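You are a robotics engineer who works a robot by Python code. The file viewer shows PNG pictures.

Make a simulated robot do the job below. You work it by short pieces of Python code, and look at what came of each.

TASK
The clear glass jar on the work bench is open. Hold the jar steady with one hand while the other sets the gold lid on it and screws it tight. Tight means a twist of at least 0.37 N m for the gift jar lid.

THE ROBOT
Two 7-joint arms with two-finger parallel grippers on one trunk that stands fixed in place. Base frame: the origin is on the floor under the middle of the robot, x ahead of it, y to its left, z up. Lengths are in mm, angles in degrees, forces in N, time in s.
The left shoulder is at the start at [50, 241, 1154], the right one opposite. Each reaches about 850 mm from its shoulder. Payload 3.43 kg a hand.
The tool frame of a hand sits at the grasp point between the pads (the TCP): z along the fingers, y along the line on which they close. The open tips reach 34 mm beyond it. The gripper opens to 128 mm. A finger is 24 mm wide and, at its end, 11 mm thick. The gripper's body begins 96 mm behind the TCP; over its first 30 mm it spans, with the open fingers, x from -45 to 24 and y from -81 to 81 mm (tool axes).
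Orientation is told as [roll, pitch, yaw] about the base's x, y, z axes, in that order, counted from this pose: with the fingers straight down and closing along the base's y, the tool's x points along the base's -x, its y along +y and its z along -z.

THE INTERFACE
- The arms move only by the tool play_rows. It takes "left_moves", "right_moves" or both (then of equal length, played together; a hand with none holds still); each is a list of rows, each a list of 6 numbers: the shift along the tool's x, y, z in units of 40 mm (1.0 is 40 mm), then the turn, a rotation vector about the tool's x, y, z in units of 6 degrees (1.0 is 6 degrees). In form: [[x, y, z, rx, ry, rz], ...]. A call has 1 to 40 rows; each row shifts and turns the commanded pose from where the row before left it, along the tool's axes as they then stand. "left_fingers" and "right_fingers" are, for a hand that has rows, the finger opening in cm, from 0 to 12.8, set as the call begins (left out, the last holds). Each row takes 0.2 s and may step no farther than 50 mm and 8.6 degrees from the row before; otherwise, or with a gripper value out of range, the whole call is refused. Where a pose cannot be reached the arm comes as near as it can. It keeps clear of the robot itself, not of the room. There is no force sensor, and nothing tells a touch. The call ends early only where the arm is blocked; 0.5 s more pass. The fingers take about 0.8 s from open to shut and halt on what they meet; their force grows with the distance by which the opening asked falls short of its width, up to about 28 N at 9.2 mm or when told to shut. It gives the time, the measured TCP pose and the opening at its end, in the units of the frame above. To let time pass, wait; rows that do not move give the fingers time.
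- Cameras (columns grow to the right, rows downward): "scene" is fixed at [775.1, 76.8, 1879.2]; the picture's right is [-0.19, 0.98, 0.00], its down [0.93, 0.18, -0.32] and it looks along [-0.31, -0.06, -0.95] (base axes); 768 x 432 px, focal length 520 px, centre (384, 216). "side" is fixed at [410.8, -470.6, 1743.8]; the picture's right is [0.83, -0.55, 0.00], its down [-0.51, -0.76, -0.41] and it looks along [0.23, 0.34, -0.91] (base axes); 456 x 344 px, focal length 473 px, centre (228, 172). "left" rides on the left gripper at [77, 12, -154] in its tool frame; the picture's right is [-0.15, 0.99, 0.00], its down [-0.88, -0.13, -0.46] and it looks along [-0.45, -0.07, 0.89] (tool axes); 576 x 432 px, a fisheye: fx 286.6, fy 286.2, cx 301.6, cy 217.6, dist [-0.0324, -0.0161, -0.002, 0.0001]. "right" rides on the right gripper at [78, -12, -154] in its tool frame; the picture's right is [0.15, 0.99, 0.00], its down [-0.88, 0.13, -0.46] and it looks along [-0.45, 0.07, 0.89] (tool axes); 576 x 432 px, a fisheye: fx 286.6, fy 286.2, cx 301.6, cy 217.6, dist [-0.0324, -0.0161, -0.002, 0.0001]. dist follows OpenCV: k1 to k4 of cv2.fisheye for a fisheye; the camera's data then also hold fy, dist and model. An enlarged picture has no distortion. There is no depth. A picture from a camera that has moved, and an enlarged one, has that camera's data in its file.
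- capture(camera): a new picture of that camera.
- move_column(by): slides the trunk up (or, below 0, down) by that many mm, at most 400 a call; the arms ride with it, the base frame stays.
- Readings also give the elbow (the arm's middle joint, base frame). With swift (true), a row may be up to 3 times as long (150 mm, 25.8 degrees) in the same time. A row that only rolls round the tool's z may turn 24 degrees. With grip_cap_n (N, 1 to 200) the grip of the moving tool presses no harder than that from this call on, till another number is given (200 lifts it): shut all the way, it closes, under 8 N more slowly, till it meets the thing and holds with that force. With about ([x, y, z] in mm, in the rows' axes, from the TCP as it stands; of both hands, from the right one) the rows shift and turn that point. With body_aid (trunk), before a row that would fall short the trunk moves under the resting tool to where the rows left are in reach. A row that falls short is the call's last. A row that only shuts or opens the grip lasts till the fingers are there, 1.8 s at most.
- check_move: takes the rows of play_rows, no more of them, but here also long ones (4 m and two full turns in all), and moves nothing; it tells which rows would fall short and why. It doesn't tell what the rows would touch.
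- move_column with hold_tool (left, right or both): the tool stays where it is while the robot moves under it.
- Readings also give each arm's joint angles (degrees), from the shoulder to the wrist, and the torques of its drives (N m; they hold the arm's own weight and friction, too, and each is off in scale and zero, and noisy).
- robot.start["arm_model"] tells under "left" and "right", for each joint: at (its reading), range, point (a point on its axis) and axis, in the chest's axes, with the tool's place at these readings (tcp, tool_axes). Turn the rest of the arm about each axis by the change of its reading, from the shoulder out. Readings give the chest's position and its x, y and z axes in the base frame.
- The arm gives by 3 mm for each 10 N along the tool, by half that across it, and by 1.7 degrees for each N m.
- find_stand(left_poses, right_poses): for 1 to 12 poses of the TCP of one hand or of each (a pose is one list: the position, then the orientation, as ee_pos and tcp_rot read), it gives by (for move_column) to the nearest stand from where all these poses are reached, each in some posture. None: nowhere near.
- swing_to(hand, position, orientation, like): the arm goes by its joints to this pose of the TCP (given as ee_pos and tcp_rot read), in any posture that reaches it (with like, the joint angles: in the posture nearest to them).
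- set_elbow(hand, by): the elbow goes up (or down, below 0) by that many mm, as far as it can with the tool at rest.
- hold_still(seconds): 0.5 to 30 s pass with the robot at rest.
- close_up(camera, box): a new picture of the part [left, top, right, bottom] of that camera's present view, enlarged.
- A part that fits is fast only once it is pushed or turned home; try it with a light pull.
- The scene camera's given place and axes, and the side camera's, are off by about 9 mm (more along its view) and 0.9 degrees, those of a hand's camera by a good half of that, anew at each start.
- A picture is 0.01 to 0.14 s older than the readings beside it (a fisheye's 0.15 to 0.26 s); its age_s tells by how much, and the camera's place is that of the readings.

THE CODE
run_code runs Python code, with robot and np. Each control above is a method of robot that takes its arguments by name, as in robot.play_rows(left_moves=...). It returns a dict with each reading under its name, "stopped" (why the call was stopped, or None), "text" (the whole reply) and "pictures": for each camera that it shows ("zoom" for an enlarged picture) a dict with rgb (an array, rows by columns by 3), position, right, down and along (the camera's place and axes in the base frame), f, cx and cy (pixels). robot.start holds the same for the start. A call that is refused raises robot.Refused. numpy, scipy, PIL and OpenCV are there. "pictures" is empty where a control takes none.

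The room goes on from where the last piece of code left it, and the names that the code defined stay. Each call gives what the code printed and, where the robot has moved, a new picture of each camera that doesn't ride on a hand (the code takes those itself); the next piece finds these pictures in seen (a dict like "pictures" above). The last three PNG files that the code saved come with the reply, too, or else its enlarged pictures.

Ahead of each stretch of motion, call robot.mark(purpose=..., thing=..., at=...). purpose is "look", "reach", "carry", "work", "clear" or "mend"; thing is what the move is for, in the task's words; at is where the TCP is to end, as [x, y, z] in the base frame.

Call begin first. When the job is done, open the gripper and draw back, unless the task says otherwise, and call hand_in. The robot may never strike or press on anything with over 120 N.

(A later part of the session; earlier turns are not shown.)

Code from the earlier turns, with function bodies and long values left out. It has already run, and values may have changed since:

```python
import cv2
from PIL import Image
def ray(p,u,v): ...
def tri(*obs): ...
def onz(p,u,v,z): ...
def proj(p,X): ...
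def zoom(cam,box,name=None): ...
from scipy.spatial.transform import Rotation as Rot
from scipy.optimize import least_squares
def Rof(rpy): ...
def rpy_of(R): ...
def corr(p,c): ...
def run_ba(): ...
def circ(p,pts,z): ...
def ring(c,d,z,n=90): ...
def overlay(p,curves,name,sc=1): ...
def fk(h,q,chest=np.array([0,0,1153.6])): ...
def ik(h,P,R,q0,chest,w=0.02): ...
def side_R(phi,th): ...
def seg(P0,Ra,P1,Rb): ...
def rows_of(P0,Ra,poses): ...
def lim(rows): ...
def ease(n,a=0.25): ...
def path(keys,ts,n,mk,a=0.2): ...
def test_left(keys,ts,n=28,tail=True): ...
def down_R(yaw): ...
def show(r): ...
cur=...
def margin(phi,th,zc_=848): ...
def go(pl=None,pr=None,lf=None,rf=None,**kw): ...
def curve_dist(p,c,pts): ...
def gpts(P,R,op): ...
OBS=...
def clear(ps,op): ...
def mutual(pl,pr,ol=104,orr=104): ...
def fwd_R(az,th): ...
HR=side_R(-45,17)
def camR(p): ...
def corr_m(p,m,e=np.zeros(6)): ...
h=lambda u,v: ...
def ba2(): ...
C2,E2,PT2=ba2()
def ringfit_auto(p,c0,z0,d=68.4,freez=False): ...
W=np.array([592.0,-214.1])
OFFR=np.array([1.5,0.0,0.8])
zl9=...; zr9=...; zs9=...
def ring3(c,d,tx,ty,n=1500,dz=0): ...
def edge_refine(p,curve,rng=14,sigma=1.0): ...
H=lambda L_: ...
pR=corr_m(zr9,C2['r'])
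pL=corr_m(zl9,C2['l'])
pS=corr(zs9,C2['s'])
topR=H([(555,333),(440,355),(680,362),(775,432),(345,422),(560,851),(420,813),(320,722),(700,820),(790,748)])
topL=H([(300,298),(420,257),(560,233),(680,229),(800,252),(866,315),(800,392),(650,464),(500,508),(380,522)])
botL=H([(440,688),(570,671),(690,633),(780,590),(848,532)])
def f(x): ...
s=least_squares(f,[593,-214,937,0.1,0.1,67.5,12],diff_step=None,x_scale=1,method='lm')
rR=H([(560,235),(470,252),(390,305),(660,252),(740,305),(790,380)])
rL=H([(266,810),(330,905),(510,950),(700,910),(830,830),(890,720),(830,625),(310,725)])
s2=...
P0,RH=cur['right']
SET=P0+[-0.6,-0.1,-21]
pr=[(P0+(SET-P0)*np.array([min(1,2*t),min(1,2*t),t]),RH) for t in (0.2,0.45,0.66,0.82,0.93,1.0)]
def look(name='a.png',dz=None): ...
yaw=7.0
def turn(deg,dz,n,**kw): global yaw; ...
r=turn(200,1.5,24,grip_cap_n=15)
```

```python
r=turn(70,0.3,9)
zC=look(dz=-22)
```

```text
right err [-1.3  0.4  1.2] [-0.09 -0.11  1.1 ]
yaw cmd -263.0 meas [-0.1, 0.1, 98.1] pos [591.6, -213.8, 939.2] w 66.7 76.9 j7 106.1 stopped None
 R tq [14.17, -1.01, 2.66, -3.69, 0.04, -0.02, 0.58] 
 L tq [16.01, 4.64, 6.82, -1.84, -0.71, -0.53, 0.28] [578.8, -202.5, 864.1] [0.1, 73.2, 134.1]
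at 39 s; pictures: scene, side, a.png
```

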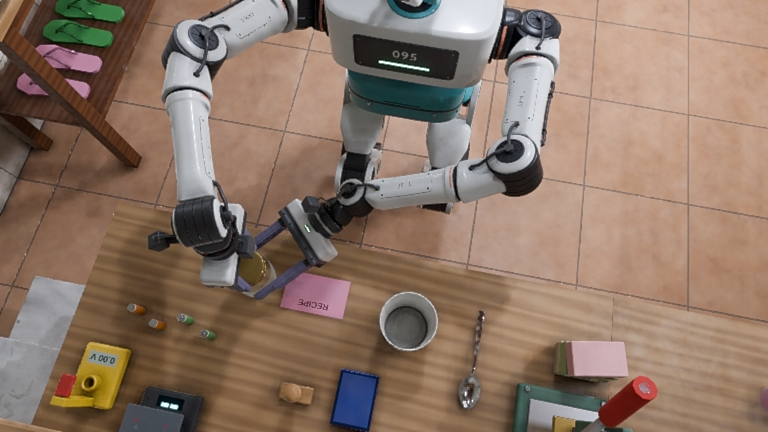

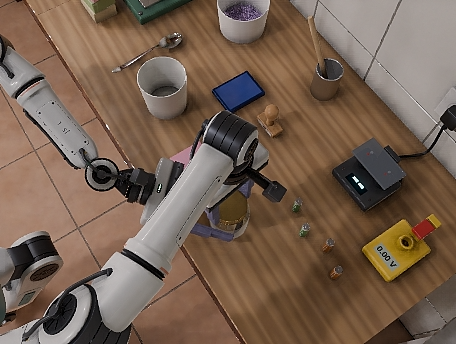

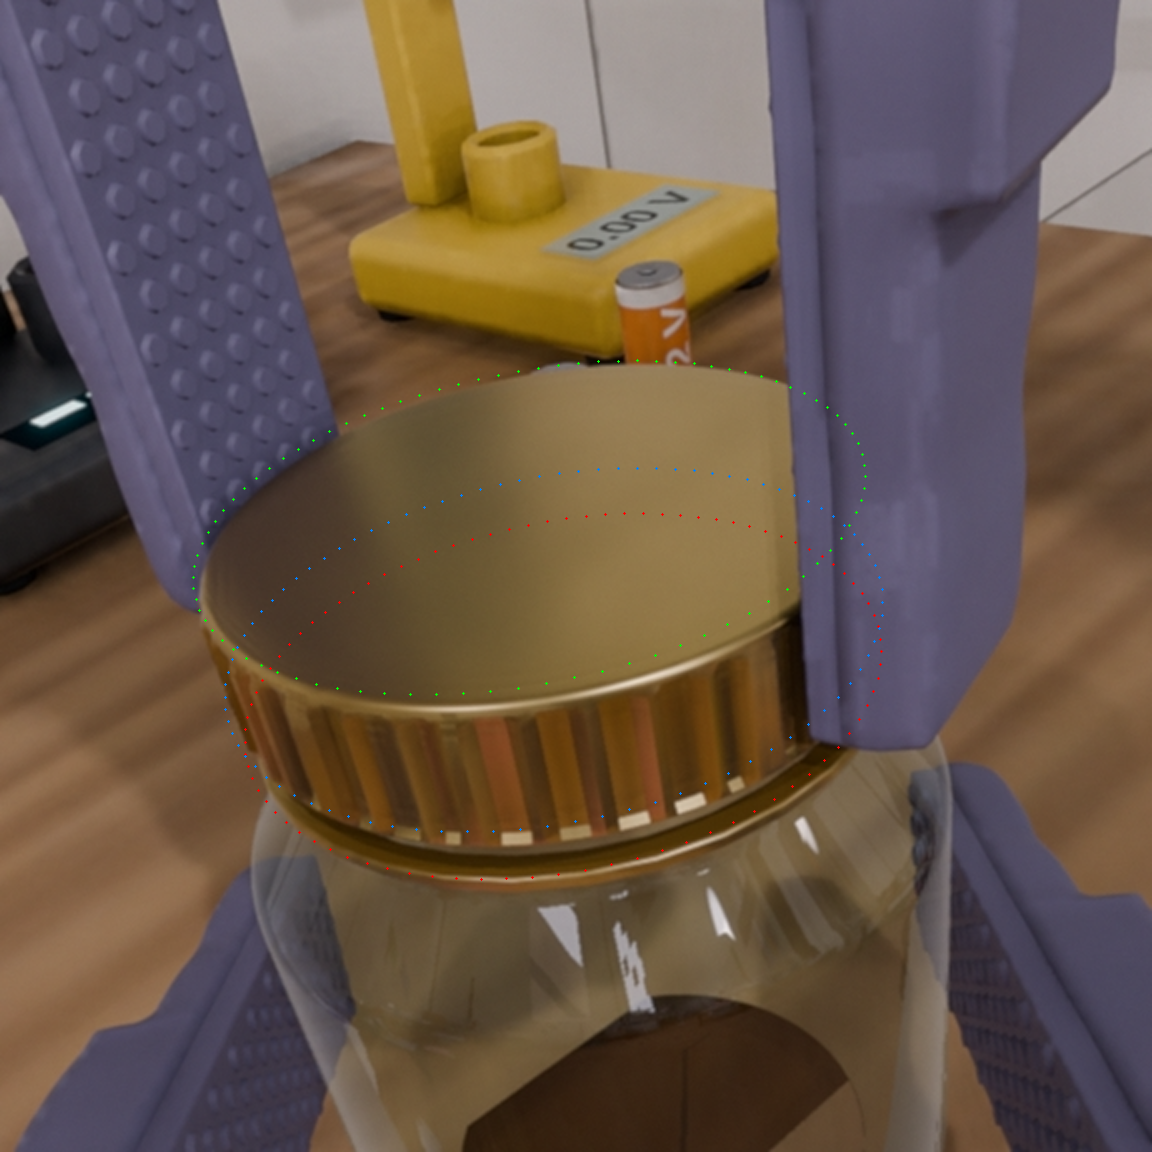

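```python
rr_=robot.close_up(camera='right',box=[215,110,385,290]);zr10=rr_['pictures']['zoom']
print({k:v for k,v in rr_.items() if 'torque' in k})
a=np.hstack([zr9['rgb'][120:300,120:450],zr10['rgb'][120:300,120:450]])
Image.fromarray(a).resize((1320,360),Image.BICUBIC).save('a.png')
zd10=zoom('side',[195,175,265,245]);Image.fromarray(zd10['rgb']).resize((912,688),Image.LANCZOS).save('b.png')
```

```text
{}
at 39 s; pictures: a.png, b.png
```

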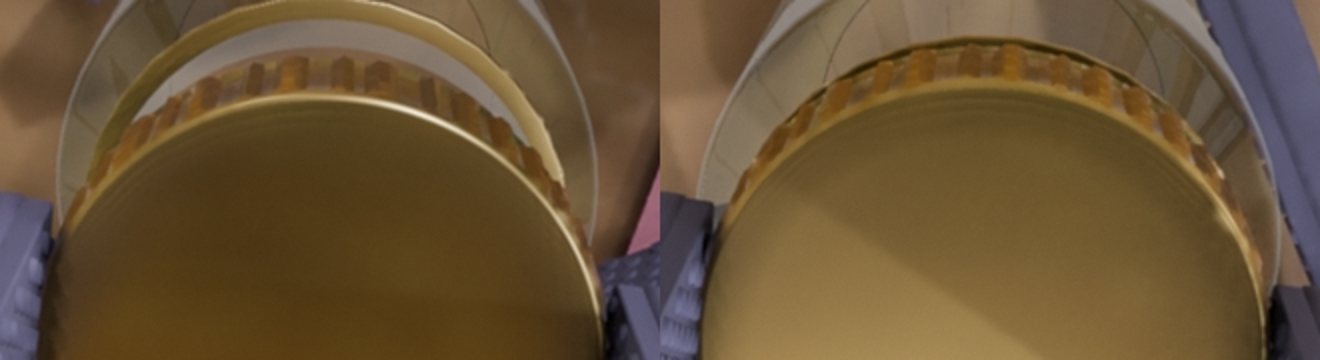

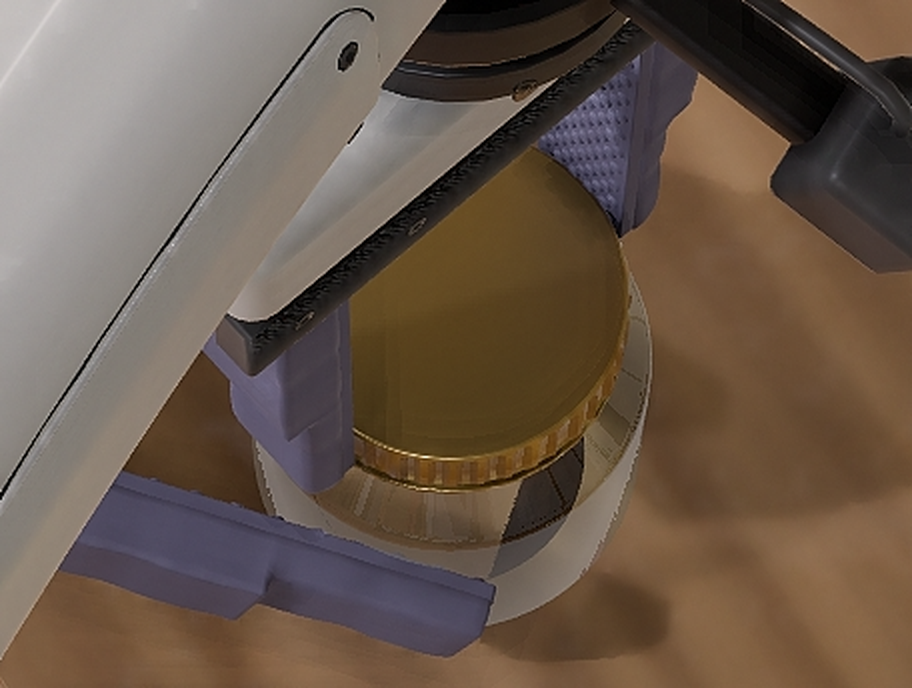

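```python
P0,RH=cur['right'];Q0=cur['left'][0]
END=np.array([520,-320,1005.])
pr=path([list(P0)+[yaw],list(P0+[0,0,32])+[yaw],list(END)+[yaw+15]],[0,1,2.6],11,down_R,a=0.25)
pl=[(Q0+(-135*HR[:,2]+[0,0,15])*t,HR) for t in ease(11,0.4)]
t=robot.check_move(left_moves=rows_of(*cur['left'],pl),right_moves=rows_of(*cur['right'],pr))['text']
OBS['neck']=(W[0],W[1],35,917)
print(t,clear(pr,92),clear(pl,104),mutual(pl,pr,104,92),sep='\n')
if 'every row' in t:
    robot.mark(purpose='clear',thing='gold lid and jar',at=[float(v) for v in END])
    r=go(None,[cur['right']],None,9.2);print(r['right_gripper_width'],r['right_joint torques'])
    r=go([cur['left']],None,10.4,None);print(r['left_gripper_width'])
    r=go(pl,pr);show(r)
    zE=zoom('left',[230,70,370,220]);Image.fromarray(zE['rgb']).resize((1000,1000),Image.BICUBIC).save('a.png')
    zF=zoom('scene',[100,225,400,432],'b.png')
```

```text
every row is in reach
{'table': 90, 'cup': 239, 'stamp': 168, 'stampbase': 166, 'charger': 176, 'plate': 207, 'bat0': 87, 'bat1': 112, 'bat2': 164, 'bat3': 189, 'jar': 25, 'neck': 12}
{'table': 22, 'cup': 121, 'stamp': 161, 'stampbase': 149, 'charger': 190, 'plate': 227, 'bat0': 109, 'bat1': 139, 'bat2': 183, 'bat3': 204, 'jar': 11, 'neck': 16}
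29
right err [-2.3  0.6 -2.1] [-0.09 -0.11  0.3 ]
91.5 [16.68, -0.35, 3.76, -4.35, 0.0, -0.04, 0.02]
left err [0.7 0.4 2. ] [-0.09 -0.05 -0.1 ]
104.0
left err [ 0.3 -0.5  0.6] [-0.09 -0.05  0.  ]
right err [-2.1 -0.3 -1.5] [-0.06 -0.13  0.  ]
stopped None
clock 43.4
left_ee_pos [487.9, -111.9, 917.3]
left_tcp_rot [0.1, 73.1, 135.1]
left_gripper_width 104.0
left_joint angles [113.1, 18.2, -115.5, 120.1, 10.9, -46.5, -70.4]
left_joint torques [13.64, 3.99, 5.67, -1.27, -0.77, -0.25, 0.1]
right_ee_pos [517.9, -320.3, 1003.5]
right_tcp_rot [-0.1, 0.1, 112.0]
right_gripper_width 91.5
right_joint angles [135.6, 36.9, -125.4, 66.9, -56.3, 99.7, 89.7]
right_joint torques [12.7, -4.04, 4.78, -3.93, 0.06, 0.06, -0.06]
chest position [0.2, 0.4, 1002.4]
at 43 s; pictures: scene, side, a.png, b.png
```

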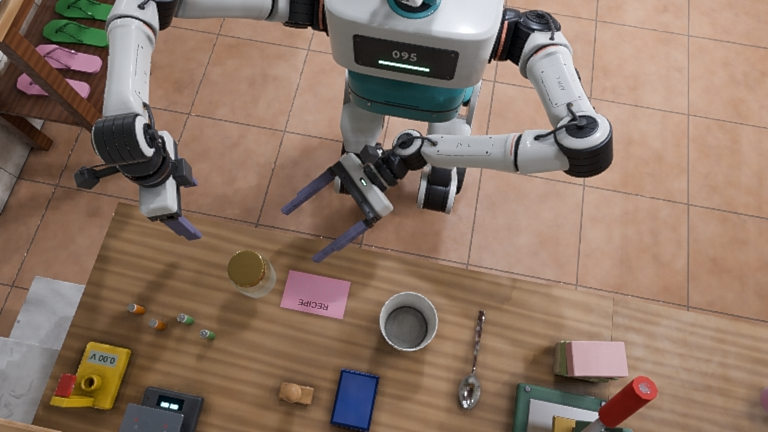

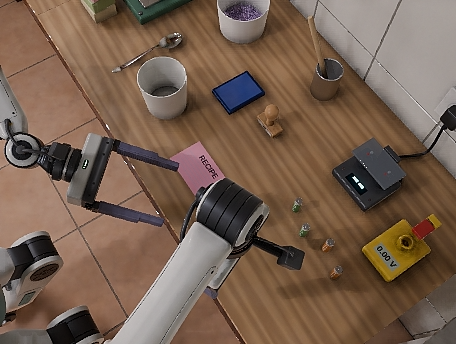

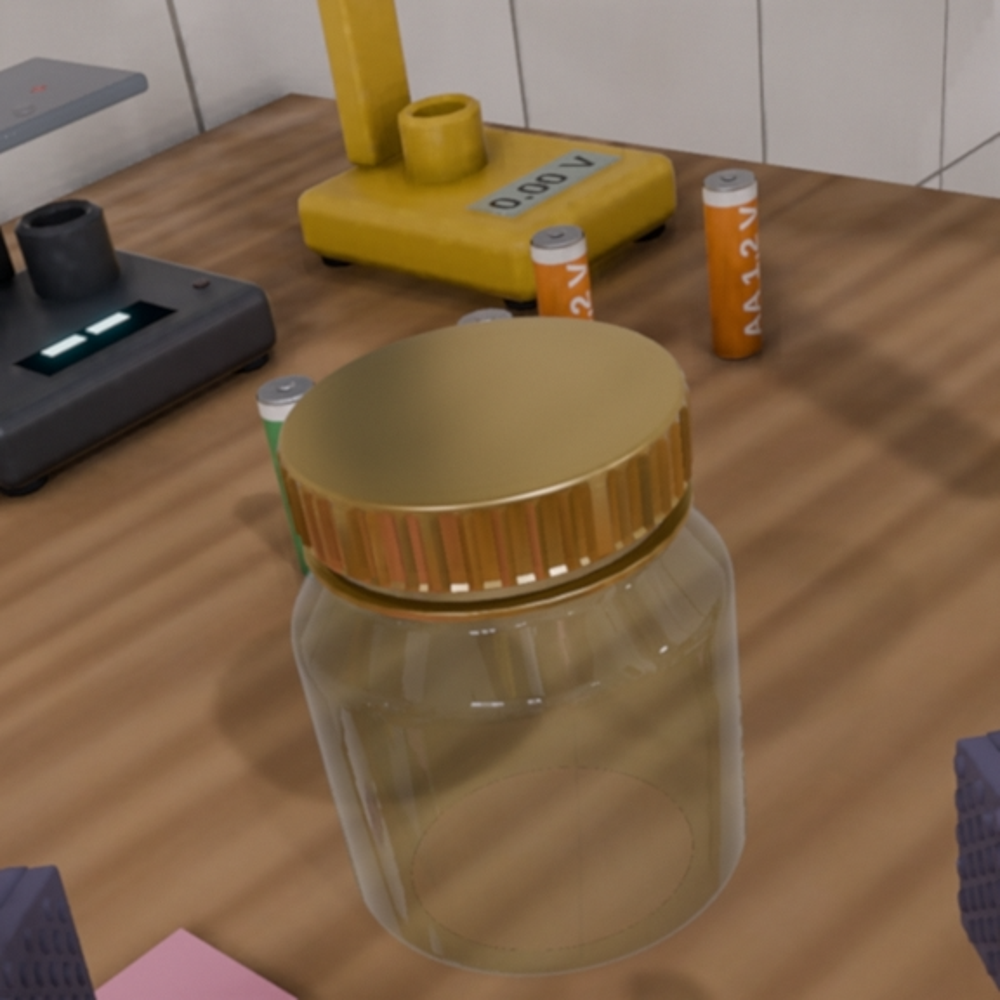

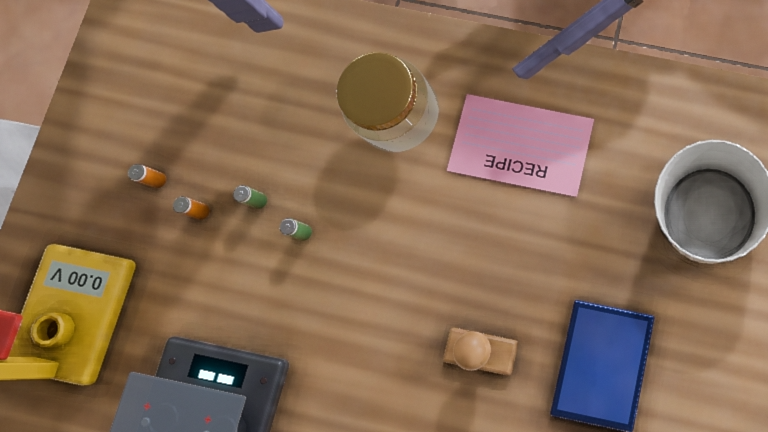

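Request:
hand_in()

```text
Handed in.
```

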